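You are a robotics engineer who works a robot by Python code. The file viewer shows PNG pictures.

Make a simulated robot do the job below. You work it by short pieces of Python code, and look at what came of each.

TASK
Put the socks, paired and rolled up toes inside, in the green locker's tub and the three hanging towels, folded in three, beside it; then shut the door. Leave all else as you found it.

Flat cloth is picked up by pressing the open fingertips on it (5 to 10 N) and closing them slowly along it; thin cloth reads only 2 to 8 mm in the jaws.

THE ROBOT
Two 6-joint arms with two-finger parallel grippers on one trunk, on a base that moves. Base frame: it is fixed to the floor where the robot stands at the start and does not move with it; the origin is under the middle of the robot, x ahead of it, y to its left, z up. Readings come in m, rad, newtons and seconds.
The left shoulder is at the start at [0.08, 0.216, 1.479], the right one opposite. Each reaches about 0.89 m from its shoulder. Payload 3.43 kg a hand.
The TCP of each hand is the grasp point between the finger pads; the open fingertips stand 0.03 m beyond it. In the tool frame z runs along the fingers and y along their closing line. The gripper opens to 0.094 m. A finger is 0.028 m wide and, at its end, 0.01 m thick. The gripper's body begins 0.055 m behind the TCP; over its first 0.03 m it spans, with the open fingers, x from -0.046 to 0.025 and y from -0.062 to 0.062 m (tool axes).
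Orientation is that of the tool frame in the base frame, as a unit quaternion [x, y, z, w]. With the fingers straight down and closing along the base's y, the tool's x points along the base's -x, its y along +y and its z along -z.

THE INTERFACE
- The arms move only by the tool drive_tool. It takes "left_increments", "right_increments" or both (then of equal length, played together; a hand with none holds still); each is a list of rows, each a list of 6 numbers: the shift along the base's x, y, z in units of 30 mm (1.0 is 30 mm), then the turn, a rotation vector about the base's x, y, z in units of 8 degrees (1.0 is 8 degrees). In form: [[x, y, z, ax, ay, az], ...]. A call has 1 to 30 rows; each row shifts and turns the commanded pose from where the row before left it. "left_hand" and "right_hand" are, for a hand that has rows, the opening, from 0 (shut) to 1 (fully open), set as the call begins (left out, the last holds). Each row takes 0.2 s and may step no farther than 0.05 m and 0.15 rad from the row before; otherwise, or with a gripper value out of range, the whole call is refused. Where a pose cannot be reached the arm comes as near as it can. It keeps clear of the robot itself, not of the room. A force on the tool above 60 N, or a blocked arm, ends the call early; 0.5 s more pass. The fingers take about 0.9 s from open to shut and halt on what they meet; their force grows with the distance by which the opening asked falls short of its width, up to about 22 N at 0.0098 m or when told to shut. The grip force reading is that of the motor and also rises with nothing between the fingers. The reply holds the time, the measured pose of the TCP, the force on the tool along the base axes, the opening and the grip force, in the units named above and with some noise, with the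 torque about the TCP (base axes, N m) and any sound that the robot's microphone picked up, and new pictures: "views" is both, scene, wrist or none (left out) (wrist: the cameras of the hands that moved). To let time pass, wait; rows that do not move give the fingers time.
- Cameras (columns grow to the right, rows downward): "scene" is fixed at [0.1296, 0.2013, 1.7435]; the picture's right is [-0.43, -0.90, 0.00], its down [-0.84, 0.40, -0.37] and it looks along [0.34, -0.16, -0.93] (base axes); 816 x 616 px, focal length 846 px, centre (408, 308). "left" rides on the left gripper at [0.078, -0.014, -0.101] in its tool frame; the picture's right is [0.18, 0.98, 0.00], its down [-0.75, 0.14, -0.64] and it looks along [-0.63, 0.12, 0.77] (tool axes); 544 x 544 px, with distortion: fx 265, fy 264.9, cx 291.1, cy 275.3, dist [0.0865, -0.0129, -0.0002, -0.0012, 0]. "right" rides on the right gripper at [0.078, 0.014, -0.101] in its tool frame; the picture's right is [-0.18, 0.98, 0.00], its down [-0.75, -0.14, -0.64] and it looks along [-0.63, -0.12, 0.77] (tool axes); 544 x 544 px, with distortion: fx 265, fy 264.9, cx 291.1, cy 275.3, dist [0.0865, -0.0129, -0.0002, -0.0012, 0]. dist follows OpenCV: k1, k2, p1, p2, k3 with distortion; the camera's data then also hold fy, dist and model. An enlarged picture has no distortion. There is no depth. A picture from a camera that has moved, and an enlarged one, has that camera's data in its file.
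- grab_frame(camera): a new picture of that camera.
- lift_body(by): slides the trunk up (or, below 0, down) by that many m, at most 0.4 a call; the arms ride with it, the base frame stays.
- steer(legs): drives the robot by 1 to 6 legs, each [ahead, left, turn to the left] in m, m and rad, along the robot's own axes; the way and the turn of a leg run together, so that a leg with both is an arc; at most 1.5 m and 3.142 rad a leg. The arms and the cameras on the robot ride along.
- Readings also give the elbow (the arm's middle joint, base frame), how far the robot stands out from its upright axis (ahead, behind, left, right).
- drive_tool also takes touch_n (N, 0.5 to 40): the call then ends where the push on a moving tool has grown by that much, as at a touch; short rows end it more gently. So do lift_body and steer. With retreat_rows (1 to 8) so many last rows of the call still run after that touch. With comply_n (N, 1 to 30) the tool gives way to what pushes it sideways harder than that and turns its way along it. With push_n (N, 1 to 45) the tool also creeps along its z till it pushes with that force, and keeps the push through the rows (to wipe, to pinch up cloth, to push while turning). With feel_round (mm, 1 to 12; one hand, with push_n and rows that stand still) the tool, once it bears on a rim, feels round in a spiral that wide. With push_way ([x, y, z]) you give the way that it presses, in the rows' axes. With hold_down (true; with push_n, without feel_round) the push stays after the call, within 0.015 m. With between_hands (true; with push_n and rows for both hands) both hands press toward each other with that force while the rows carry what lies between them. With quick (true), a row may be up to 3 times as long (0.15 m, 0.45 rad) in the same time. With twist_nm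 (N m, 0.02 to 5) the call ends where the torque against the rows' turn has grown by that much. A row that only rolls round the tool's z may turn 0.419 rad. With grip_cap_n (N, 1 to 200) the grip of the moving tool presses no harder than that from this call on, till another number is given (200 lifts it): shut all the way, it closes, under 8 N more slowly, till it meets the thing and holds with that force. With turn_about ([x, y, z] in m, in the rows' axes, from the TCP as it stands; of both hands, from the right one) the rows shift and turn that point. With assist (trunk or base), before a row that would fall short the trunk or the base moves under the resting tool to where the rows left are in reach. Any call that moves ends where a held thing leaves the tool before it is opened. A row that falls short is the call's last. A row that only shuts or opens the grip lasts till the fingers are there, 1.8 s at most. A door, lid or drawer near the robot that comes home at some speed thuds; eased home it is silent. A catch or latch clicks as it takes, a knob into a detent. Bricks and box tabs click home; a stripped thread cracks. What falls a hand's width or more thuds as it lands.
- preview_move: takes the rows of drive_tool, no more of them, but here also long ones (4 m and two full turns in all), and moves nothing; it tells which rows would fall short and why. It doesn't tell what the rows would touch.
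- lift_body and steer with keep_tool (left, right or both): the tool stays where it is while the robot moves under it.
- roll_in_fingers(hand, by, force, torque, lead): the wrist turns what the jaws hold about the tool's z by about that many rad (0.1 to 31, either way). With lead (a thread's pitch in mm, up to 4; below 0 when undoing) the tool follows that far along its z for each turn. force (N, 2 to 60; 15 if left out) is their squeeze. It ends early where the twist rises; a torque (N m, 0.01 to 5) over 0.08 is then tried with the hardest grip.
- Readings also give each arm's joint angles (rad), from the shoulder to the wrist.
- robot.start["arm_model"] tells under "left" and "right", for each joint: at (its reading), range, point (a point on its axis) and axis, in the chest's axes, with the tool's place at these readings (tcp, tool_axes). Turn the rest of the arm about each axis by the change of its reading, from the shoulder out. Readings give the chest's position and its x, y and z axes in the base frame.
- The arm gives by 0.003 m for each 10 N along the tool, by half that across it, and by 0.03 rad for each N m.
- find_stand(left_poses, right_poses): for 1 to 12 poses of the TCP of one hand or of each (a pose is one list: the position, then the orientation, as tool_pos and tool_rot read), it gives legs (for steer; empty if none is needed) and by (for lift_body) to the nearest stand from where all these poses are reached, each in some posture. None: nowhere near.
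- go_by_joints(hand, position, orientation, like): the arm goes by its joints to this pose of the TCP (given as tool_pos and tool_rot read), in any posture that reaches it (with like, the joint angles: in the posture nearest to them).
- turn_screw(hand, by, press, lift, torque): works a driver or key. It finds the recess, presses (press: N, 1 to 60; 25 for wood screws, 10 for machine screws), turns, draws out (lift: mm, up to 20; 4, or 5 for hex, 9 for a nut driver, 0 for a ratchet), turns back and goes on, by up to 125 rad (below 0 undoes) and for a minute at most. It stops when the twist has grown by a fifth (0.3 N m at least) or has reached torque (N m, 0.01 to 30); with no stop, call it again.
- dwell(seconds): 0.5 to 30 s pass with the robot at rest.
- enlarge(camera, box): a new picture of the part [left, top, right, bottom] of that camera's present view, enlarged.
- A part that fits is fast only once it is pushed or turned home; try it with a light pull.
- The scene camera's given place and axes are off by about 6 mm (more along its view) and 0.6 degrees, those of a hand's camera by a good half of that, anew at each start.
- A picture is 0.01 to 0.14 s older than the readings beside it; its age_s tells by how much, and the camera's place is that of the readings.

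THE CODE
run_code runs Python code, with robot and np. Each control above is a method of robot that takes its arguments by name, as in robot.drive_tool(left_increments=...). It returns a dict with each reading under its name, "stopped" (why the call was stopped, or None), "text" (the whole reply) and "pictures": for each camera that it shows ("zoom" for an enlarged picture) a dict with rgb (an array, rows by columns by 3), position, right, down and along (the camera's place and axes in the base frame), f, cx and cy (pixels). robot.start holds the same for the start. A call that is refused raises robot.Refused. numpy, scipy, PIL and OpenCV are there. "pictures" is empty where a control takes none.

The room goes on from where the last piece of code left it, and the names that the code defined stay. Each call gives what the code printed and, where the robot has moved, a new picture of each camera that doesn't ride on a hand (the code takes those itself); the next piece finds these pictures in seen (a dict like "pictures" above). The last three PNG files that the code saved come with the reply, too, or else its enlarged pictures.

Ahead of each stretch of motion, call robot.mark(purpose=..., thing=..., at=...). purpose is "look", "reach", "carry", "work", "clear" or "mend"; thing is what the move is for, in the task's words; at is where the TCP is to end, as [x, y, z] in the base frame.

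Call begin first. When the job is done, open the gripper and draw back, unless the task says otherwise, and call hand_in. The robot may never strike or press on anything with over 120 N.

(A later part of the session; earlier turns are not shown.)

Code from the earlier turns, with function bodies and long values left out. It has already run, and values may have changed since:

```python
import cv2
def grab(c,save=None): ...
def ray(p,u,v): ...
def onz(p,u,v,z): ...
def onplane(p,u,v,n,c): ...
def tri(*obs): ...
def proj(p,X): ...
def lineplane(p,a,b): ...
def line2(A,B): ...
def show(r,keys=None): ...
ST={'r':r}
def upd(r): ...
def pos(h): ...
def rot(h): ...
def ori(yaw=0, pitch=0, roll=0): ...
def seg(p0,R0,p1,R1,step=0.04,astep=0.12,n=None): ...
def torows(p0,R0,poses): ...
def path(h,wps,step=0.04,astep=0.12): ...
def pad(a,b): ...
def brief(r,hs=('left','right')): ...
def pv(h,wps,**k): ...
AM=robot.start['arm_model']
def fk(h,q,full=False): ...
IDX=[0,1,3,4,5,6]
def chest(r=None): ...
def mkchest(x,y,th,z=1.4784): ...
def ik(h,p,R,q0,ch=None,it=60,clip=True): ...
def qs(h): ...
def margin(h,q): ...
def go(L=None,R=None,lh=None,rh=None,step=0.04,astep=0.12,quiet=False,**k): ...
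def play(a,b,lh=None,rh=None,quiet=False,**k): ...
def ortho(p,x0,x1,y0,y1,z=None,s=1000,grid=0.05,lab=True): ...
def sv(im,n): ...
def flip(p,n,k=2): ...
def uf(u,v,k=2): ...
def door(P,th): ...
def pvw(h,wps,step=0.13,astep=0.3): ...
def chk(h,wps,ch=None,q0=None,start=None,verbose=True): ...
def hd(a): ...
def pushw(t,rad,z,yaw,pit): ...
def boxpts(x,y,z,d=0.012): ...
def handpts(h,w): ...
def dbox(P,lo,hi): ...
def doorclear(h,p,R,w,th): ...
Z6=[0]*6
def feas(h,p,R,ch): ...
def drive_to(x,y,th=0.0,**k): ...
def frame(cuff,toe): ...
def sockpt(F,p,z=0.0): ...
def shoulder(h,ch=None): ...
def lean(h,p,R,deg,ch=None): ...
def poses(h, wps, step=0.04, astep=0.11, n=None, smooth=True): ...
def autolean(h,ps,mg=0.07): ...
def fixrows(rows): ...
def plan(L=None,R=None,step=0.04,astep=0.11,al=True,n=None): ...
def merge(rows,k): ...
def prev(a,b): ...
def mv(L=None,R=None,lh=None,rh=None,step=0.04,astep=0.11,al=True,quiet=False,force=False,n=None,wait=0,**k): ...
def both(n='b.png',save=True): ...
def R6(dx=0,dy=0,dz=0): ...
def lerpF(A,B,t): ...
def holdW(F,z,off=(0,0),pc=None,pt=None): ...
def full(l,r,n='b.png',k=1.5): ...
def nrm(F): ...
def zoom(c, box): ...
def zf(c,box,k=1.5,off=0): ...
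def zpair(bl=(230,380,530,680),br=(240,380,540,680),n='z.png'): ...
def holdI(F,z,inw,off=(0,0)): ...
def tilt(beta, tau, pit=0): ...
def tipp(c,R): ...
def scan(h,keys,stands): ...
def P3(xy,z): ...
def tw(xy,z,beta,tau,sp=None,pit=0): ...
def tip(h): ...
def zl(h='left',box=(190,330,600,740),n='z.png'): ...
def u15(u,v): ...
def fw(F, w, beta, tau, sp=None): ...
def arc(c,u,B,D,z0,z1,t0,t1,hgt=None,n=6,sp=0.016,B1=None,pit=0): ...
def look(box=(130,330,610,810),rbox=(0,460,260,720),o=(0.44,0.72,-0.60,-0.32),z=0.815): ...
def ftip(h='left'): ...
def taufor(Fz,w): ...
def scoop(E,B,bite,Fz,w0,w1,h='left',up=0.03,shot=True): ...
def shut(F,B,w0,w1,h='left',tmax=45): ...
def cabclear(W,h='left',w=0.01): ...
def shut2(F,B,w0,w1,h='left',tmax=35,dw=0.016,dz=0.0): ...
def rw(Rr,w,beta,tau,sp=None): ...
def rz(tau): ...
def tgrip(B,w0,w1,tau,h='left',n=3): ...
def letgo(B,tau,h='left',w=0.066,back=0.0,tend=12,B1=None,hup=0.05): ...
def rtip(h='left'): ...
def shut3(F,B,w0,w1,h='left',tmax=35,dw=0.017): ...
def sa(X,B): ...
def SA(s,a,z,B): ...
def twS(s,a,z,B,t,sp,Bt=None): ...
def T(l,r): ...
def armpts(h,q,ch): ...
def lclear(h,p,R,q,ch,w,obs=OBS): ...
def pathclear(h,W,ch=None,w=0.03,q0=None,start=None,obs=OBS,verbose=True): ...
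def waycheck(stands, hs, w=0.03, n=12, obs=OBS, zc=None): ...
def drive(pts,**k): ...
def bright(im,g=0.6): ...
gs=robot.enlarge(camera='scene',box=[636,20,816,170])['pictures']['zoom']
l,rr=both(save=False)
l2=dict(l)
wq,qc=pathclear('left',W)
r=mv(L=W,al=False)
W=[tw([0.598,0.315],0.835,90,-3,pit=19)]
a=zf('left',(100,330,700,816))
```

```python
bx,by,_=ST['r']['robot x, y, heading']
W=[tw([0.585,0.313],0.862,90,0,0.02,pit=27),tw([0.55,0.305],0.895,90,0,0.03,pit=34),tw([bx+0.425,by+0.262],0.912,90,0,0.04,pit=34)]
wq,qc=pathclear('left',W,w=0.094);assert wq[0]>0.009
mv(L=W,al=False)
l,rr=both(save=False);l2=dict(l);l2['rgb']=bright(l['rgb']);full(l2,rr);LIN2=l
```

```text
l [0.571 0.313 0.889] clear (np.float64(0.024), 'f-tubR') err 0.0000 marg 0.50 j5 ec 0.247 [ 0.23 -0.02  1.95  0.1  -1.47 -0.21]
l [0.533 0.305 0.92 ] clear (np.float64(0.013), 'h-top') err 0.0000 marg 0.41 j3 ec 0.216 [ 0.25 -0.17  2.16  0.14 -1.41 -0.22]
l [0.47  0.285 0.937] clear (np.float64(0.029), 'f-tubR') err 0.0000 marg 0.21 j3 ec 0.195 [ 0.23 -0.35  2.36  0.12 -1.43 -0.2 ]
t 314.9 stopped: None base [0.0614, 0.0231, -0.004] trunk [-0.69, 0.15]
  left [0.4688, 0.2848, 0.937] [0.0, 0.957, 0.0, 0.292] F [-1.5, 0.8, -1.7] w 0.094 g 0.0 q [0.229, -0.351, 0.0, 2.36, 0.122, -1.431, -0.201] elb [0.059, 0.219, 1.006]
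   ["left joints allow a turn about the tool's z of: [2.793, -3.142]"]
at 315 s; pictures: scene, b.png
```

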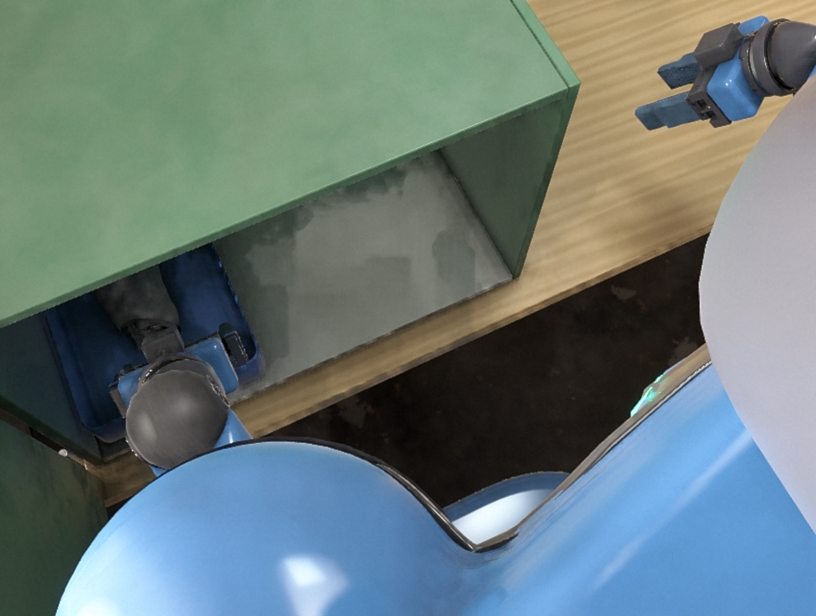

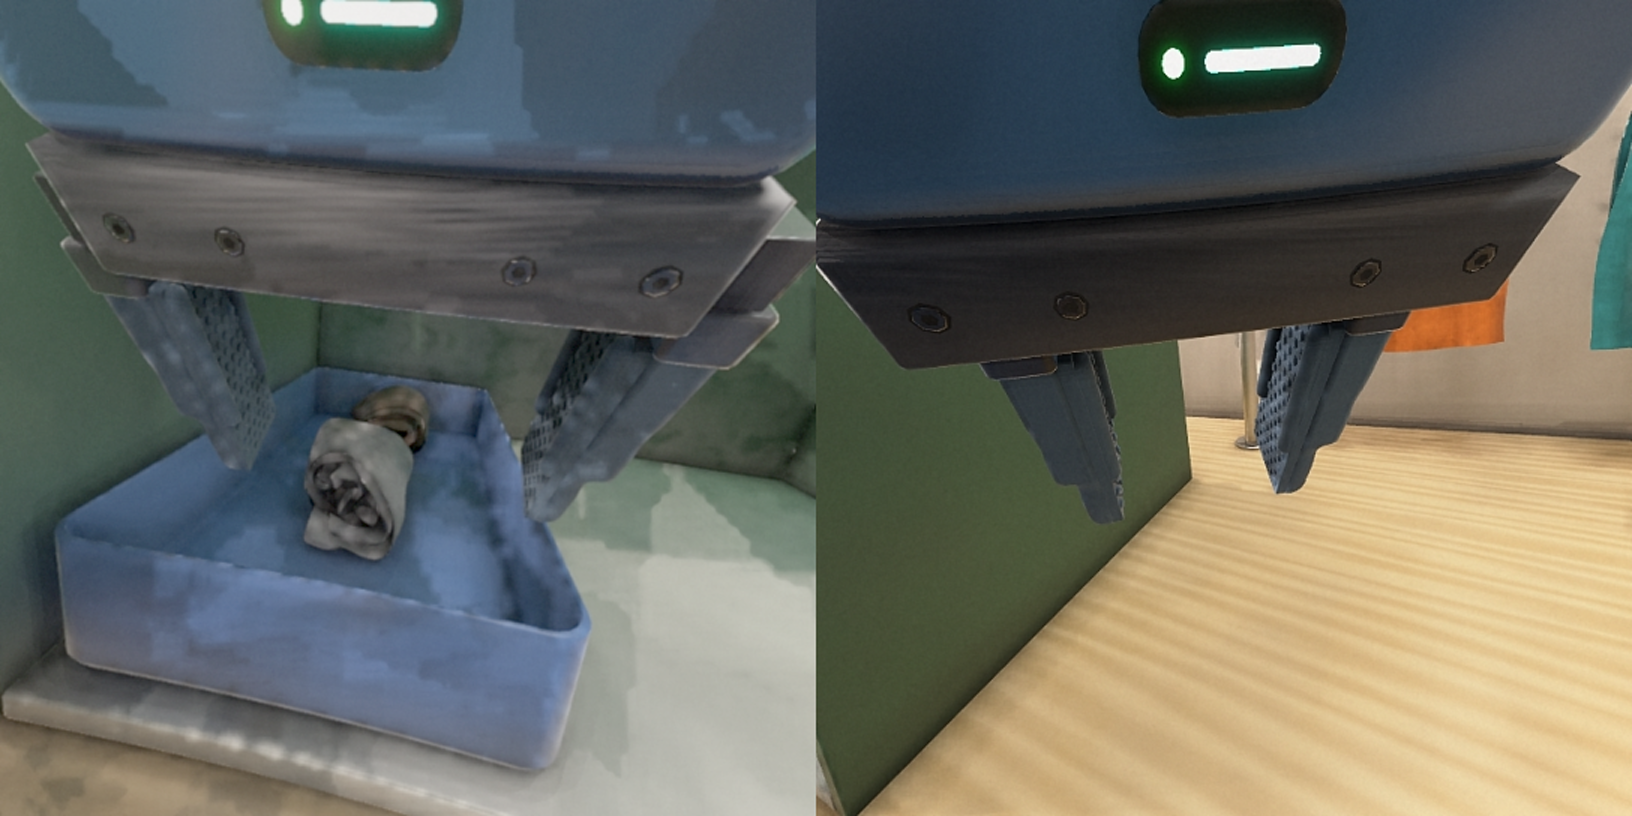

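```python
print(np.round(AM['left']['range'],2).tolist())
pts=fk('left',qs('left'),True)[2];print(np.linalg.norm(pts[3]-pts[1]),np.linalg.norm(pts[5]-pts[3]),np.round(pts,3))
def shl(h,ch=None):
    cp,cR=ch or chest();return cp+cR@fk(h,qs(h),True)[2][0]
def HP(h,x,y,z,pitch,sp=None,ch=None,k=1.0,yaw=None):
    # fingertip centre, closing line in the arm's upright plane, camera on the left
    s=shl(h,ch);az=k*np.degrees(np.arctan2(y-s[1],x-s[0])) if yaw is None else yaw
    return tw([x,y],z,az,pitch,sp)
def feas2(h,p,R,ch,q5=-1.0):
    cp,cR=ch;s=shl(h,ch);w=np.array(p)-0.205*R.apply([0,0,1]);d=cR.T@(w-s)
    q0=qs(h).copy();q0[:]=[np.arctan2(d[1],d[0])*(1 if h=='left' else -1),0.4,0,1.3,0,q5,-1.57 if h=='left' else 1.57]
    q,e=ik(h,p,R,q0,ch);pts=fk(h,q,True)[2]
    return e,margin(h,q),np.hypot(*pts[3][:2]),q
for bx,cz in [(0.20,1.3586),(0.20,1.42),(0.15,1.3586)]:
    ch=mkchest(bx,-0.64,0,cz);print('--',bx,cz)
    for x,z,pt in [(0.90,0.95,110),(0.975,0.965,110),(0.975,0.965,115),(0.75,1.2,90),(0.68,1.48,90),(0.68,1.48,70),(0.88,1.30,70),(0.72,1.12,45),(0.56,0.97,25),(0.56,0.97,15),(0.72,0.81,-5),(0.72,0.81,-15),(0.88,0.80,0),(0.88,0.80,-12),(0.72,0.97,25),(0.56,0.815,55),(0.58,0.805,30),(0.65,1.0,60)]:
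        out=[]
        for h,y in(('left',-0.545),('right',-0.735)):
            p,R=HP(h,x,y,z,pt,ch=ch);e,m,ec,q=feas2(h,p,R,ch);out.append('e %.3f m %.2f j%d ec %.2f %s'%(e,m[0],m[1],ec,np.round(q[IDX],2)))
        print((x,z,pt),out[0],'|',out[1][:30])
```

```text
[[-1.87, 1.87], [-1.15, 2.16], [0.0, 0.0], [0.03, 2.57], [-2.86, 2.86], [-2.01, 2.01], [-3.0, 3.0]]
0.36424608439899525 0.31970835846379214 [[ 0.08   0.216  0.102]
 [ 0.08   0.216  0.   ]
 [ 0.043  0.207 -0.102]
 [-0.008  0.195 -0.353]
 [ 0.097  0.22  -0.343]
 [ 0.288  0.264 -0.252]
 [ 0.327  0.264 -0.31 ]]
-- 0.2 1.3586
(0.9, 0.95, 110) e 0.000 m 0.92 j3 ec 0.28 [-0.19  0.26  0.95  0.    0.71 -1.57] | e 0.000 m 0.92 j3 ec 0.28 [-0.
(0.975, 0.965, 110) e 0.000 m 0.45 j3 ec 0.35 [-0.17  0.57  0.49  0.    0.86 -1.57] | e 0.000 m 0.45 j3 ec 0.35 [-0.
(0.975, 0.965, 115) e 0.013 m 0.01 j3 ec 0.39 [-0.17  0.77  0.04  0.    1.19 -1.57] | e 0.013 m 0.01 j3 ec 0.39 [-0.
(0.75, 1.2, 90) e 0.000 m 0.09 j3 ec 0.23 [-0.25 -0.09  2.47 -0.   -0.81 -1.57] | e 0.000 m 0.09 j3 ec 0.23 [-0.
(0.68, 1.48, 90) e 0.049 m 0.00 j3 ec 0.41 [-0.29  0.98  2.57 -0.   -2.01 -1.57] | e 0.049 m 0.00 j3 ec 0.41 [-0.
(0.68, 1.48, 70) e 0.252 m 0.00 j3 ec 0.44 [-0.29  1.35  2.57 -0.   -2.01 -1.57] | e 0.252 m 0.00 j3 ec 0.44 [-0.
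(0.88, 1.3, 70) e 0.000 m 0.42 j3 ec 0.36 [-0.2   0.65  2.15 -0.   -1.58 -1.57] | e 0.000 m 0.42 j3 ec 0.36 [-0.
(0.72, 1.12, 45) e 0.000 m 0.09 j5 ec 0.27 [-0.27  0.24  2.46 -0.   -1.91 -1.57] | e 0.000 m 0.09 j5 ec 0.27 [-0.
(0.56, 0.97, 25) e 0.000 m 0.01 j3 ec 0.24 [-0.41 -0.26  2.56 -0.   -1.86 -1.57] | e 0.000 m 0.01 j3 ec 0.24 [-0.
(0.56, 0.97, 15) e 0.039 m 0.00 j5 ec 0.23 [-0.41 -0.11  2.49  0.   -2.01 -1.57] | e 0.039 m 0.00 j5 ec 0.23 [-0.
(0.72, 0.81, -5) e 0.000 m 0.19 j5 ec 0.29 [-0.27  0.34  1.39  0.   -1.82 -1.57] | e 0.000 m 0.19 j5 ec 0.29 [-0.
(0.72, 0.81, -15) e 0.000 m 0.11 j5 ec 0.32 [-0.27  0.47  1.16  0.   -1.9  -1.57] | e 0.000 m 0.11 j5 ec 0.32 [-0.
(0.88, 0.8, 0) e 0.009 m 0.36 j3 ec 0.41 [-0.2   0.9   0.39  0.   -1.29 -1.57] | e 0.009 m 0.35 j3 ec 0.41 [-0.
(0.88, 0.8, -12) e 0.053 m 0.30 j3 ec 0.42 [-0.2   0.95  0.33  0.   -1.47 -1.57] | e 0.053 m 0.30 j3 ec 0.42 [-0.
(0.72, 0.97, 25) e 0.000 m 0.17 j5 ec 0.25 [-0.27  0.15  2.12 -0.   -1.84 -1.57] | e 0.000 m 0.17 j5 ec 0.25 [-0.
(0.56, 0.815, 55) e 0.000 m 0.50 j1 ec 0.31 [-0.41 -0.66  2.03 -0.   -0.41 -1.57] | e 0.000 m 0.50 j1 ec 0.31 [-0.
(0.58, 0.805, 30) e 0.000 m 0.47 j3 ec 0.26 [-0.38 -0.42  2.09 -0.   -1.15 -1.57] | e 0.000 m 0.47 j3 ec 0.26 [-0.
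(0.65, 1.0, 60) e 0.000 m 0.12 j3 ec 0.25 [-0.32 -0.43  2.45 -0.   -0.97 -1.57] | e 0.000 m 0.12 j3 ec 0.25 [-0.
-- 0.2 1.42
(0.9, 0.95, 110) e 0.003 m 0.23 j3 ec 0.34 [-0.19  0.52  0.26  0.    1.13 -1.57] | e 0.003 m 0.22 j3 ec 0.34 [-0.
(0.975, 0.965, 110) e 0.035 m 0.45 j3 ec 0.34 [-0.17  0.51  0.49  0.    0.89 -1.57] | e 0.034 m 0.45 j3 ec 0.34 [-0.
(0.975, 0.965, 115) e 0.051 m 0.46 j3 ec 0.34 [-0.17  0.5   0.5   0.    0.95 -1.57] | e 0.050 m 0.46 j3 ec 0.34 [-0.
(0.75, 1.2, 90) e 0.000 m 0.22 j3 ec 0.23 [-0.25 -0.2   2.35 -0.   -0.58 -1.57] | e 0.000 m 0.22 j3 ec 0.23 [-0.
(0.68, 1.48, 90) e 0.120 m 0.00 j3 ec 0.35 [-0.29  0.67  2.57 -0.   -1.93 -1.57] | e 0.119 m 0.00 j3 ec 0.35 [-0.
(0.68, 1.48, 70) e 0.160 m 0.00 j3 ec 0.42 [-0.29  1.07  2.57 -0.   -2.01 -1.57] | e 0.160 m 0.00 j3 ec 0.42 [-0.
(0.88, 1.3, 70) e 0.000 m 0.43 j3 ec 0.33 [-0.2   0.5   2.14 -0.   -1.42 -1.57] | e 0.000 m 0.43 j3 ec 0.33 [-0.
(0.72, 1.12, 45) e 0.000 m 0.17 j3 ec 0.24 [-0.27  0.07  2.4  -0.   -1.68 -1.57] | e 0.000 m 0.17 j3 ec 0.24 [-0.
(0.56, 0.97, 25) e 0.000 m 0.15 j3 ec 0.25 [-0.41 -0.36  2.41 -0.   -1.62 -1.57] | e 0.000 m 0.15 j3 ec 0.25 [-0.
(0.56, 0.97, 15) e 0.000 m 0.13 j5 ec 0.24 [-0.41 -0.22  2.36  0.   -1.87 -1.57] | e 0.000 m 0.13 j5 ec 0.24 [-0.
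(0.72, 0.81, -5) e 0.000 m 0.39 j5 ec 0.29 [-0.27  0.36  1.18  0.   -1.62 -1.57] | e 0.000 m 0.39 j5 ec 0.29 [-0.
(0.72, 0.81, -15) e 0.000 m 0.33 j5 ec 0.32 [-0.27  0.51  0.91  0.   -1.68 -1.57] | e 0.000 m 0.33 j5 ec 0.32 [-0.
(0.88, 0.8, 0) e 0.040 m 0.07 j3 ec 0.42 [-0.2   0.96  0.1   0.   -1.05 -1.57] | e 0.040 m 0.07 j3 ec 0.42 [-0.
(0.88, 0.8, -12) e 0.081 m 0.08 j3 ec 0.42 [-0.2   0.98  0.12  0.   -1.27 -1.57] | e 0.081 m 0.08 j3 ec 0.42 [-0.
(0.72, 0.97, 25) e 0.000 m 0.37 j5 ec 0.24 [-0.27  0.07  2.01 -0.   -1.64 -1.57] | e 0.000 m 0.37 j5 ec 0.24 [-0.
(0.56, 0.815, 55) e 0.000 m 0.56 j1 ec 0.29 [-0.41 -0.59  1.79 -0.   -0.24 -1.57] | e 0.000 m 0.56 j1 ec 0.29 [-0.
(0.58, 0.805, 30) e 0.000 m 0.68 j3 ec 0.26 [-0.38 -0.4   1.89 -0.   -0.96 -1.57] | e 0.000 m 0.68 j3 ec 0.26 [-0.
(0.65, 1.0, 60) e 0.000 m 0.29 j3 ec 0.26 [-0.32 -0.47  2.27 -0.   -0.76 -1.57] | e 0.000 m 0.29 j3 ec 0.26 [-0.
-- 0.15 1.3586
(0.9, 0.95, 110) e 0.000 m 0.57 j3 ec 0.33 [-0.18  0.47  0.6   0.    0.84 -1.57] | e 0.000 m 0.57 j3 ec 0.33 [-0.
(0.975, 0.965, 110) e 0.029 m 0.39 j3 ec 0.37 [-0.16  0.65  0.43  0.    0.83 -1.57] | e 0.029 m 0.39 j3 ec 0.37 [-0.
(0.975, 0.965, 115) e 0.046 m 0.41 j3 ec 0.36 [-0.16  0.63  0.45  0.    0.91 -1.57] | e 0.045 m 0.41 j3 ec 0.36 [-0.
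(0.75, 1.2, 90) e 0.000 m 0.23 j3 ec 0.24 [-0.23  0.04  2.33 -0.   -0.8  -1.57] | e 0.000 m 0.23 j3 ec 0.24 [-0.
(0.68, 1.48, 90) e 0.010 m 0.00 j3 ec 0.40 [-0.26  0.93  2.57 -0.   -1.94 -1.57] | e 0.010 m 0.00 j3 ec 0.40 [-0.
(0.68, 1.48, 70) e 0.159 m 0.00 j5 ec 0.44 [-0.26  1.22  2.45 -0.   -2.01 -1.57] | e 0.158 m 0.00 j5 ec 0.44 [-0.
(0.88, 1.3, 70) e 0.000 m 0.54 j5 ec 0.38 [-0.18  0.72  1.96 -0.   -1.46 -1.57] | e 0.000 m 0.54 j5 ec 0.38 [-0.
(0.72, 1.12, 45) e 0.000 m 0.16 j5 ec 0.29 [-0.24  0.33  2.31 -0.   -1.85 -1.57] | e 0.000 m 0.16 j5 ec 0.29 [-0.
(0.56, 0.97, 25) e 0.000 m 0.13 j5 ec 0.23 [-0.35 -0.12  2.44 -0.   -1.88 -1.57] | e 0.000 m 0.13 j5 ec 0.23 [-0.
(0.56, 0.97, 15) e 0.036 m 0.00 j5 ec 0.23 [-0.35  0.01  2.35  0.   -2.01 -1.57] | e 0.035 m 0.00 j5 ec 0.23 [-0.
(0.72, 0.81, -5) e 0.000 m 0.28 j5 ec 0.33 [-0.24  0.5   1.14  0.   -1.73 -1.57] | e 0.000 m 0.28 j5 ec 0.33 [-0.
(0.72, 0.81, -15) e 0.000 m 0.24 j5 ec 0.36 [-0.24  0.66  0.85  0.   -1.77 -1.57] | e 0.000 m 0.24 j5 ec 0.36 [-0.
(0.88, 0.8, 0) e 0.052 m 0.07 j3 ec 0.44 [-0.18  1.07  0.1   0.   -1.15 -1.57] | e 0.052 m 0.07 j3 ec 0.44 [-0.
(0.88, 0.8, -12) e 0.094 m 0.10 j3 ec 0.44 [-0.18  1.07  0.14  0.   -1.37 -1.57] | e 0.094 m 0.10 j3 ec 0.44 [-0.
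(0.72, 0.97, 25) e 0.000 m 0.22 j5 ec 0.28 [-0.24  0.27  1.96  0.   -1.79 -1.57] | e 0.000 m 0.22 j5 ec 0.28 [-0.
(0.56, 0.815, 55) e 0.000 m 0.59 j3 ec 0.27 [-0.35 -0.53  1.97 -0.   -0.48 -1.57] | e 0.000 m 0.59 j3 ec 0.27 [-0.
(0.58, 0.805, 30) e 0.000 m 0.57 j3 ec 0.24 [-0.33 -0.29  2.   -0.   -1.19 -1.57] | e 0.000 m 0.57 j3 ec 0.24 [-0.
(0.65, 1.0, 60) e 0.000 m 0.22 j3 ec 0.23 [-0.28 -0.28  2.34 -0.   -1.02 -1.57] | e 0.000 m 0.23 j3 ec 0.23 [-0.
at 315 s; pictures: none, as the robot has not moved
```

```python
waycheck([(-0.08,-0.44,0),(0.205,-0.64,0)],{h:(pos(h),rot(h),qs(h)) for h in('left','right')},n=25,w=0.094)
robot.mark(purpose='reach',thing='teal towel',at=[0.945,-0.545,0.955])
r=drive([(-0.08,-0.44),(0.205,-0.64,0.0)])
l,rr=both(save=False);full(l,rr);V1=(l,rr);print(r['stands out'])
```

```text
[-0.08 -0.44  0.  ] {'left': (np.float64(0.034), 'f-tubF'), 'right': (np.float64(0.123), 'f-wallR')} {'left': array([ 0.326, -0.177,  0.937]), 'right': array([ 0.363, -0.76 ,  0.999])}
[ 0.205 -0.64   0.   ] {'left': (np.float64(0.064), 'f-wallR'), 'right': (np.float64(0.593), 'f-wallR')} {'left': array([ 0.611, -0.377,  0.937]), 'right': array([ 0.648, -0.96 ,  0.999])}
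t 320.8 stopped: None base [0.2071, -0.6512, -0.012] trunk [-0.69, 0.15]
  left [0.6103, -0.39, 0.9358] [0.0, 0.957, 0.0, 0.289] F [0.8, -0.3, -1.8] w 0.094 g 0.0 q [0.227, -0.351, 0.0, 2.36, 0.122, -1.433, -0.199] elb [0.199, -0.455, 1.006]
  right [0.6447, -0.9729, 0.9975] [-0.284, 0.909, 0.089, 0.292] F [0.2, -1.2, 4.0] w 0.0513 g 0.1 q [0.576, 0.012, 0.0, 2.231, 0.607, -1.909, -0.883] elb [0.317, -0.89, 0.997]
[0.49, 0.37, 0.37, 0.44]
at 321 s; pictures: scene, b.png
```

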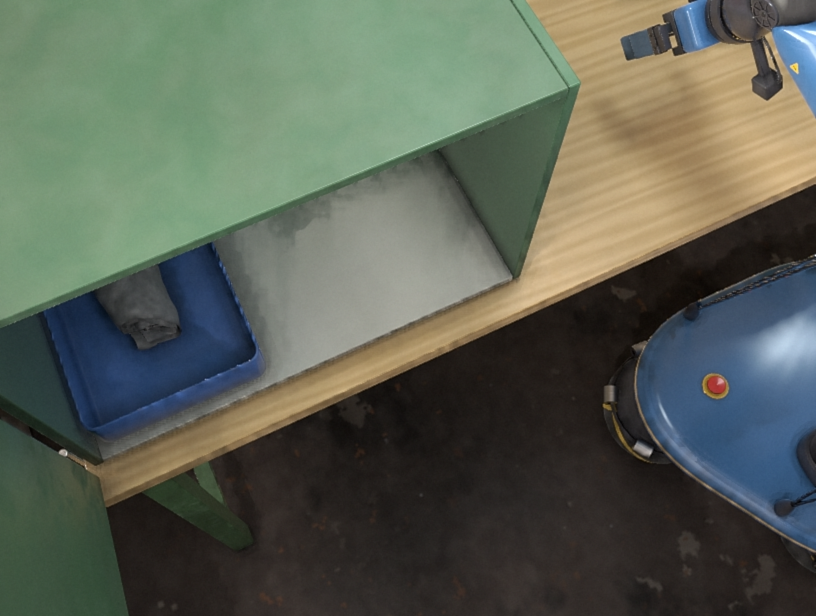

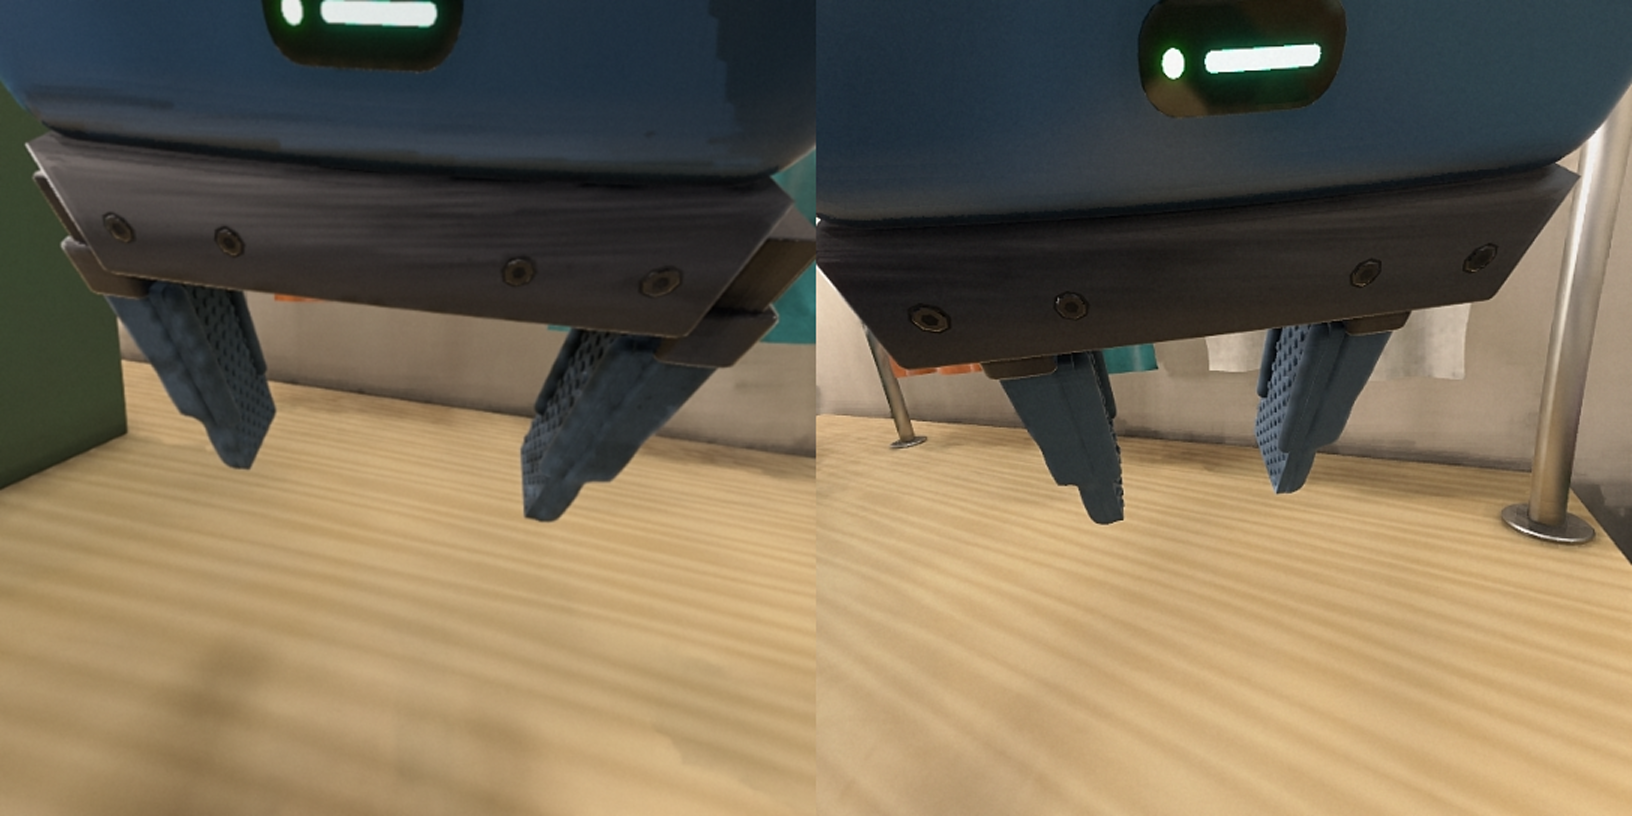

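```python
def dens(keys,step=0.035,ast=6.0):
    # keys: rows of (xl,yl,zl,xr,yr,zr,pitch[,step]); a smooth curve through them
    K=[np.array(k[:7],float) for k in keys];out=[]
    for i in range(1,len(K)):
        a,b=K[i-1],K[i];st=keys[i][7] if len(keys[i])>7 else step
        n=max(1,int(np.ceil(max(np.linalg.norm(b[:3]-a[:3])/st,np.linalg.norm(b[3:6]-a[3:6])/st,abs(b[6]-a[6])/ast)-1e-6)))
        out+=[a+(b-a)*j/n for j in range(1,n+1)]
    return out
def two(D,k=1.0,yl=None,yr=None):
    return [HP('left',*d[:3],d[6],k=k,yaw=yl) for d in D],[HP('right',*d[3:6],d[6],k=k,yaw=yr) for d in D]
def rows2(PL,PR):
    a=torows(pos('left'),rot('left'),PL);b=torows(pos('right'),rot('right'),PR)
    ks=np.max([fixrows(a),fixrows(b)],0)
    return [[[x/k for x in r] for r,k in zip(R_,ks) for _ in range(k)] for R_ in(a,b)]
def sim2(PL,PR,w=0.02,every=3):
    ch=chest();q={h:qs(h) for h in('left','right')}
    for i,(a,b) in enumerate(zip(PL,PR)):
        s='';P={}
        for h,x in(('left',a),('right',b)):
            qn,e=ik(h,x[0],x[1],q[h],ch);dq=np.abs(qn-q[h]).max();q[h]=qn;m=margin(h,qn);P[h]=np.vstack([x[1].apply(p)+x[0] for p in handpts(h,w)])
            s+=' %s e%.3f m%.2f j%d dq%.2f c%.3f %s'%(np.round(x[0]+0.03*x[1].apply([0,0,1]),3),e,m[0],m[1],dq,lclear(h,x[0],x[1],qn,ch,w)[0],np.round(qn[[4,5]],2))
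        from scipy.spatial.distance import cdist
        if i%every==0 or i==len(PL)-1: print(i,s,'hh %.3f zmin %.3f'%(cdist(P['left'],P['right']).min(),min(P['left'][:,2].min(),P['right'][:,2].min())))
def go2(PL,PR,lh=None,rh=None,wait=0,tail=0,force=False,**k):
    a,b=rows2(PL,PR)
    if not prev(a,b) and not force: raise RuntimeError('not in reach')
    return play([Z6]*wait+a+[Z6]*tail,[Z6]*wait+b+[Z6]*tail,lh,rh,**k)
def lead(PL,PR,step=0.04,astep=0.12):
    # a plain way from where the hands stand to the first poses
    n=max(poses('left',[PL[0]],step,astep),poses('right',[PR[0]],step,astep))
    return list(poses('left',[PL[0]],step,astep,n))+PL[1:],list(poses('right',[PR[0]],step,astep,n))+PR[1:]
YL,YR=-0.545,-0.735
keys=[(0.73,YL+0.02,0.93,0.73,YR-0.03,0.93,60),(0.85,YL,0.945,0.85,YR,0.945,104)]
D=[np.array(keys[0])]+dens(keys);PL,PR=lead(*two(D));sim2(PL,PR,w=0.094,every=2);print(prev(*rows2(PL,PR)))
```

```text
0  [ 0.634 -0.398  0.912] e0.000 m0.21 j3 dq0.06 c0.218 [ 0.09 -1.38] [ 0.663 -0.95   0.97 ] e0.000 m0.15 j5 dq0.12 c0.715 [ 0.63 -1.86] hh 0.431 zmin 0.900
2  [ 0.647 -0.413  0.914] e0.000 m0.23 j3 dq0.06 c0.234 [ 0.02 -1.29] [ 0.672 -0.924  0.965] e0.000 m0.26 j5 dq0.12 c0.712 [ 0.65 -1.74] hh 0.379 zmin 0.893
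4  [ 0.66  -0.43   0.917] e0.000 m0.25 j3 dq0.07 c0.251 [-0.04 -1.19] [ 0.681 -0.898  0.96 ] e0.000 m0.33 j3 dq0.12 c0.708 [ 0.66 -1.61] hh 0.332 zmin 0.888
6  [ 0.673 -0.446  0.919] e0.000 m0.28 j3 dq0.07 c0.259 [-0.09 -1.1 ] [ 0.691 -0.873  0.955] e0.000 m0.34 j3 dq0.12 c0.706 [ 0.65 -1.45] hh 0.293 zmin 0.883
8  [ 0.686 -0.463  0.922] e0.000 m0.31 j3 dq0.08 c0.259 [-0.11 -1.02] [ 0.7   -0.848  0.95 ] e0.000 m0.35 j3 dq0.13 c0.685 [ 0.6  -1.28] hh 0.259 zmin 0.880
10  [ 0.699 -0.48   0.924] e0.000 m0.35 j3 dq0.09 c0.260 [-0.12 -0.94] [ 0.709 -0.824  0.945] e0.000 m0.36 j3 dq0.16 c0.654 [ 0.52 -1.1 ] hh 0.209 zmin 0.878
12  [ 0.712 -0.498  0.927] e0.000 m0.38 j3 dq0.11 c0.265 [-0.09 -0.86] [ 0.717 -0.8    0.939] e0.000 m0.39 j3 dq0.19 c0.615 [ 0.37 -0.94] hh 0.173 zmin 0.878
14  [ 0.724 -0.516  0.929] e0.000 m0.42 j3 dq0.12 c0.273 [-0.04 -0.81] [ 0.726 -0.777  0.933] e0.000 m0.43 j3 dq0.23 c0.582 [ 0.14 -0.82] hh 0.135 zmin 0.879
16  [ 0.745 -0.528  0.932] e0.000 m0.50 j3 dq0.15 c0.277 [-0.   -0.63] [ 0.745 -0.761  0.932] e0.000 m0.52 j3 dq0.15 c0.566 [ 0.   -0.64] hh 0.108 zmin 0.880
18  [ 0.775 -0.532  0.936] e0.000 m0.66 j3 dq0.15 c0.281 [-0.   -0.33] [ 0.775 -0.754  0.936] e0.000 m0.67 j3 dq0.15 c0.562 [ 0.01 -0.33] hh 0.102 zmin 0.877
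20  [ 0.805 -0.538  0.939] e0.000 m0.85 j3 dq0.16 c0.287 [-0.01 -0.02] [ 0.805 -0.746  0.939] e0.000 m0.87 j3 dq0.16 c0.557 [ 0.05 -0.02] hh 0.094 zmin 0.874
22  [ 0.835 -0.542  0.943] e0.000 m1.09 j3 dq0.16 c0.292 [0.   0.31] [ 0.835 -0.739  0.943] e0.000 m1.12 j3 dq0.16 c0.549 [-0.01  0.31] hh 0.081 zmin 0.852
23  [ 0.85  -0.545  0.945] e0.000 m1.17 j1 dq0.17 c0.290 [0.   0.48] [ 0.85  -0.735  0.945] e0.000 m1.19 j1 dq0.17 c0.545 [-0.01  0.48] hh 0.074 zmin 0.829
True
at 321 s; pictures: scene
```

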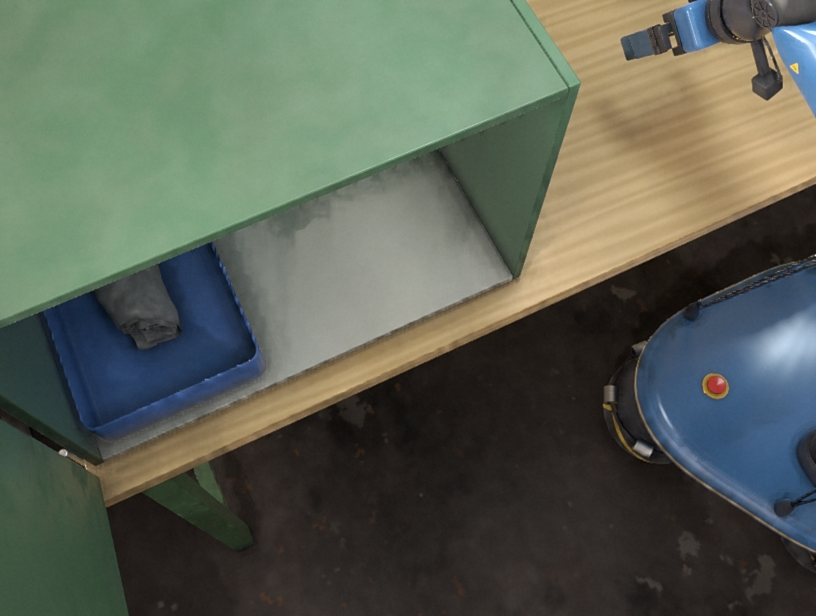

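```python
r=go2(PL,PR,lh=1.0,rh=1.0,grip_cap_n=200)
def upr(p,name=None,k=1.5):
    # picture turned so that up is up for a hand with the camera on its left
    im=np.rot90(p['rgb'],1)
    return im
l,rr=both(save=False);V2=(l,rr)
print(l['right'],l['down'],l['along'],l['position']);print(rr['right'],rr['down'],rr['along'],rr['position'])
sv(cv2.resize(np.hstack([upr(l),upr(rr)]),None,fx=1.5,fy=1.5,interpolation=cv2.INTER_CUBIC),'b.png')
```

```text
t 326.6 stopped: None base [0.2066, -0.6508, -0.012] trunk [-0.69, 0.15]
  left [0.8204, -0.5381, 0.9382] [0.474, 0.392, 0.501, 0.609] F [2.3, -0.9, -3.1] w 0.094 g 0.1 q [-0.182, 0.019, 0.0, 1.321, -0.007, 0.476, -1.562] elb [0.329, -0.444, 0.997]
  right [0.8189, -0.7409, 0.9382] [0.385, 0.485, 0.615, 0.488] F [1.7, 2.0, 0.3] w 0.094 g 0.0 q [-0.239, 0.035, 0.0, 1.311, 0.003, 0.461, 1.567] elb [0.331, -0.855, 0.998]
   ["left joints allow a turn about the tool's z of: [1.396, -4.538]", "right joints allow a turn about the tool's z of: [1.396, -4.538]"]
[-0.2003  0.228   0.9528] [-0.7887 -0.6145 -0.0187] [ 0.5812 -0.7553  0.3029] [ 0.7417 -0.4446  0.8989]
[-0.1823 -0.2332  0.9552] [-0.4036 -0.8681 -0.2891] [ 0.8967 -0.4382  0.0641] [ 0.7025 -0.6866  0.9272]
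at 327 s; pictures: scene, b.png
```

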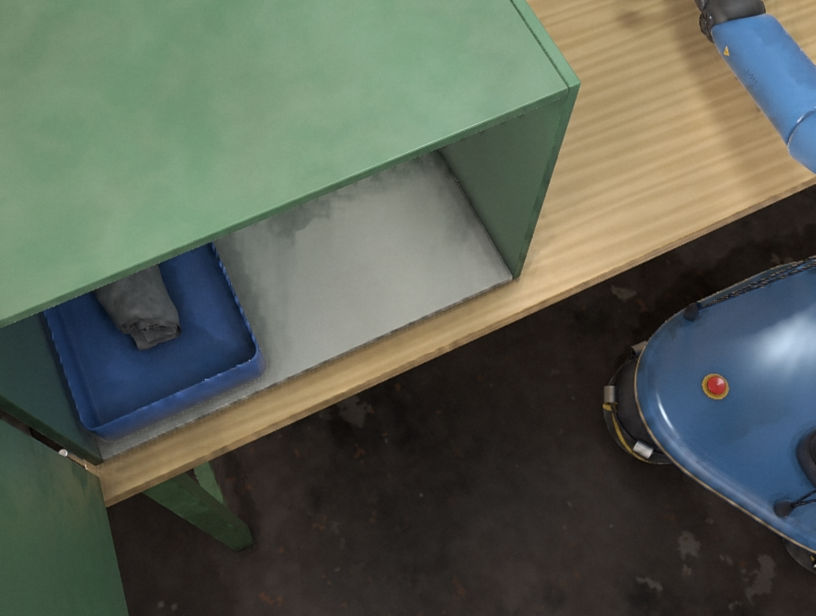

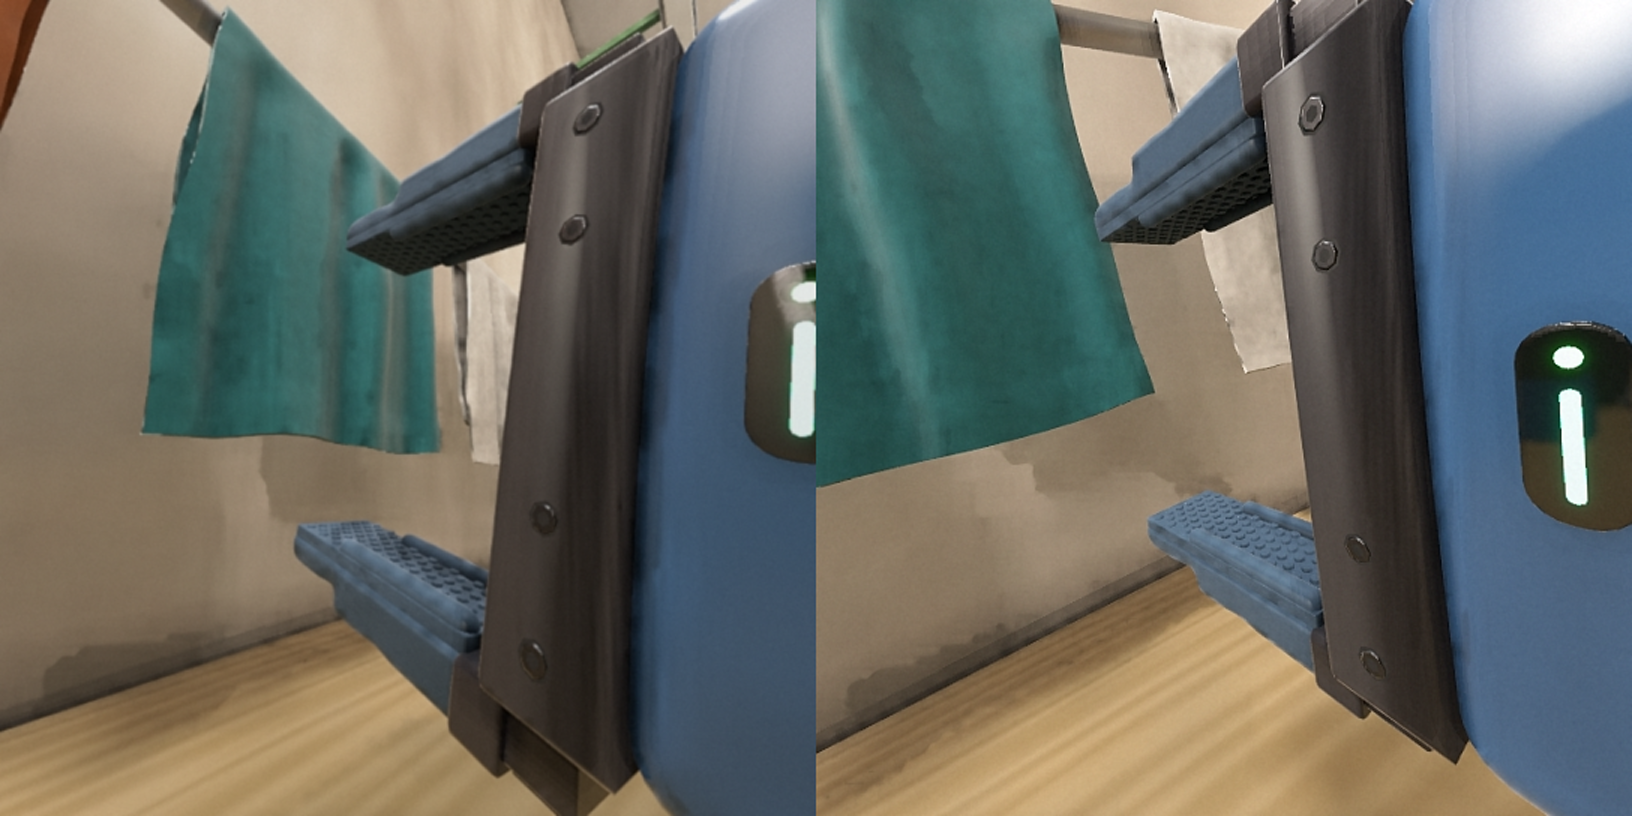

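```python
def ur(U,V,k=1.5): 
    return (543-((V+.5)/k-.5),(U+.5)/k-.5)
print('right corner',tri((l,*ur(440,453)),(rr,*ur(338,393))))
print('right corner 3',tri((l,*ur(440,453)),(rr,*ur(338,393)),(V1[1],*uf(1157-816,370,1.5))))
print('left corner',tri((l,*ur(142,433)),(V1[0],*uf(548,330,1.5))))
print('white left corner',tri((l,*ur(473,463)),(rr,*ur(1245-816,372))))
def onx(p,u,v,x):
    o,d=ray(p,u,v);return o+d*(x-o[0])/d[0]
for uv in [(228,8),(175,205),(142,433),(200,436),(260,434),(330,440),(385,452)]: print(uv,onx(l,*ur(*uv),0.955),onx(l,*ur(*uv),0.975))
def zr(c,box,k=1.5):
    U0,V0,U1,V1_=box;return zoom(c,[544-V1_/k,U0/k,544-V0/k,U1/k])
z1=zr('left',(100,0,340,240));z2=zr('left',(400,250,640,490))
sv(cv2.resize(np.hstack([upr(z1),upr(z2)]),None,fx=1.5,fy=1.5,interpolation=cv2.INTER_CUBIC),'z.png')
```

```text
right corner (array([ 0.9503, -0.754 ,  0.9462]), [0.002, 0.002])
right corner 3 (array([ 0.9565, -0.7588,  0.9474]), [0.0034, 0.0035, 0.0021])
left corner (array([ 0.9919, -0.5306,  0.9404]), [0.0014, 0.0014])
white left corner (array([ 0.9564, -0.8246,  0.9436]), [0.0031, 0.0031])
(228, 8) [ 0.955  -0.5266  1.2236] [ 0.975  -0.5343  1.254 ]
(175, 205) [ 0.955  -0.5131  1.0587] [ 0.975  -0.5195  1.0737]
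(142, 433) [ 0.955  -0.5167  0.9346] [ 0.975  -0.5235  0.938 ]
(200, 436) [ 0.955  -0.5418  0.9359] [ 0.975  -0.5509  0.9394]
(260, 434) [ 0.955  -0.5745  0.9407] [ 0.975  -0.5867  0.9446]
(330, 440) [ 0.955  -0.6267  0.9427] [ 0.975  -0.6438  0.9468]
(385, 452) [ 0.955  -0.6832  0.9393] [ 0.975  -0.7056  0.9431]
at 327 s; pictures: z.png
```

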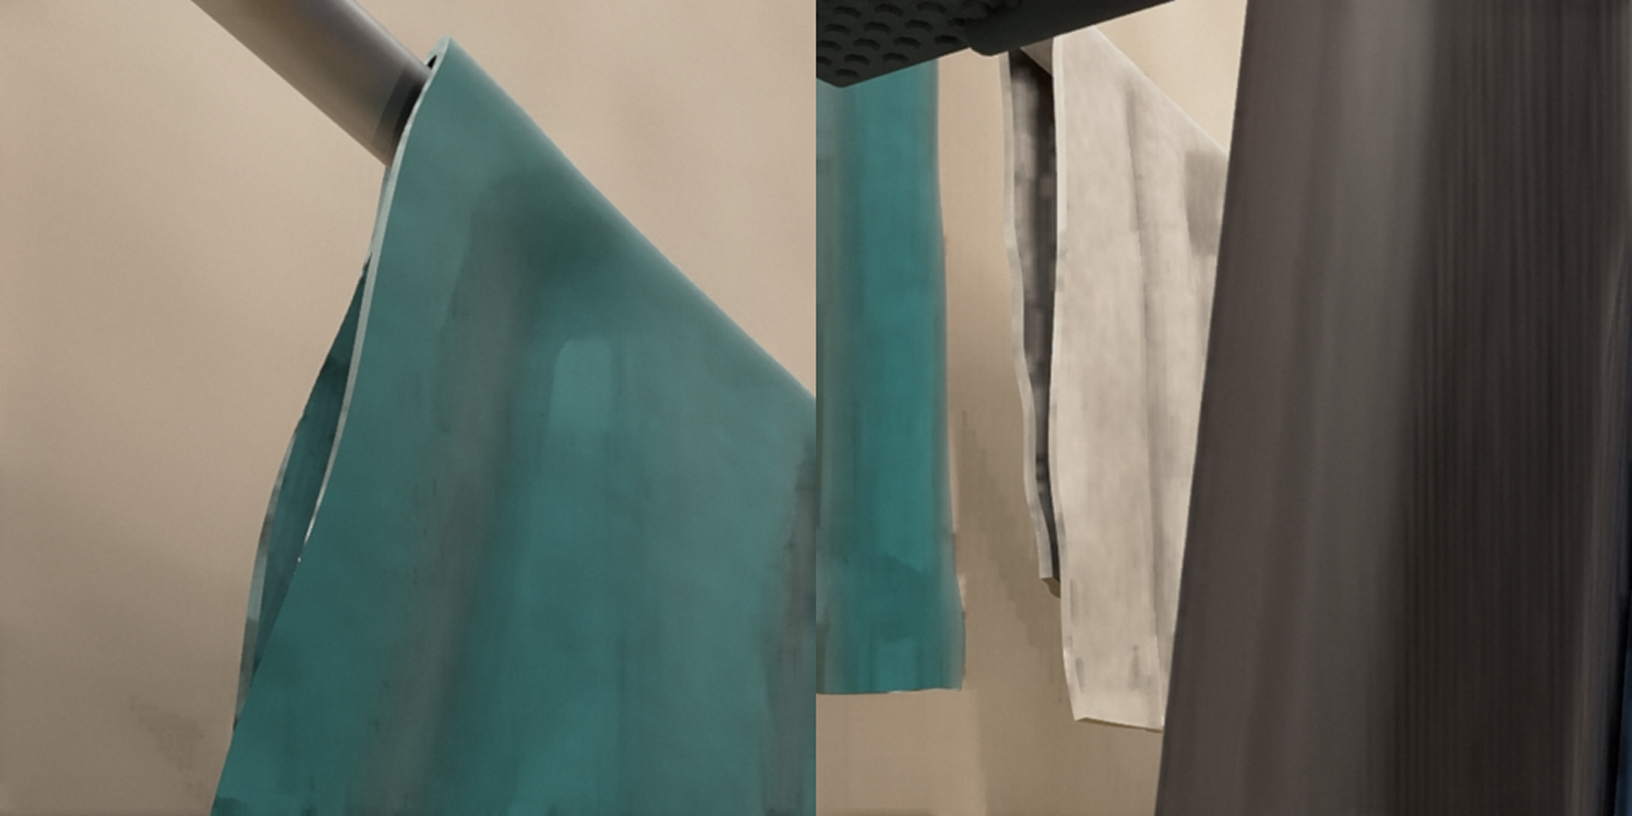

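```python
keys=[(*tip('left'),*tip('right'),104),(0.905,YL,0.966,0.905,YR,0.970,110,0.025)]
PL,PR=two(dens(keys));sim2(PL,PR,w=0.094,every=5)
r=go2(PL,PR)
l,rr=both(save=False);V3=(l,rr)
def show2(l,rr,n='b.png'): sv(cv2.resize(np.hstack([upr(l),upr(rr)]),None,fx=1.5,fy=1.5,interpolation=cv2.INTER_CUBIC),n)
show2(l,rr)
```

```text
0  [ 0.868 -0.544  0.952] e0.000 m1.21 j3 dq0.08 c0.286 [-0.    0.52] [ 0.867 -0.735  0.953] e0.000 m1.19 j3 dq0.09 c0.543 [-0.    0.52] hh 0.072 zmin 0.827
2  [ 0.905 -0.545  0.966] e0.000 m1.03 j3 dq0.10 c0.283 [0.   0.64] [ 0.905 -0.735  0.97 ] e0.000 m1.01 j3 dq0.09 c0.540 [-0.    0.64] hh 0.067 zmin 0.823
t 327.8 stopped: None base [0.2066, -0.6508, -0.012] trunk [-0.69, 0.15]
  left [0.8775, -0.54, 0.9562] [0.442, 0.369, 0.524, 0.628] F [2.6, -2.2, -3.4] w 0.094 g 0.1 q [-0.164, 0.216, 0.0, 1.068, -0.012, 0.632, -1.559] elb [0.398, -0.455, 1.013]
  right [0.8771, -0.7408, 0.9603] [0.361, 0.442, 0.638, 0.517] F [0.3, 2.5, 0.4] w 0.094 g 0.1 q [-0.216, 0.239, 0.0, 1.042, 0.003, 0.646, 1.571] elb [0.401, -0.841, 1.015]
   ["left joints allow a turn about the tool's z of: [1.396, -4.538]", "right joints allow a turn about the tool's z of: [1.396, -4.538]"]
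at 328 s; pictures: scene, b.png
```

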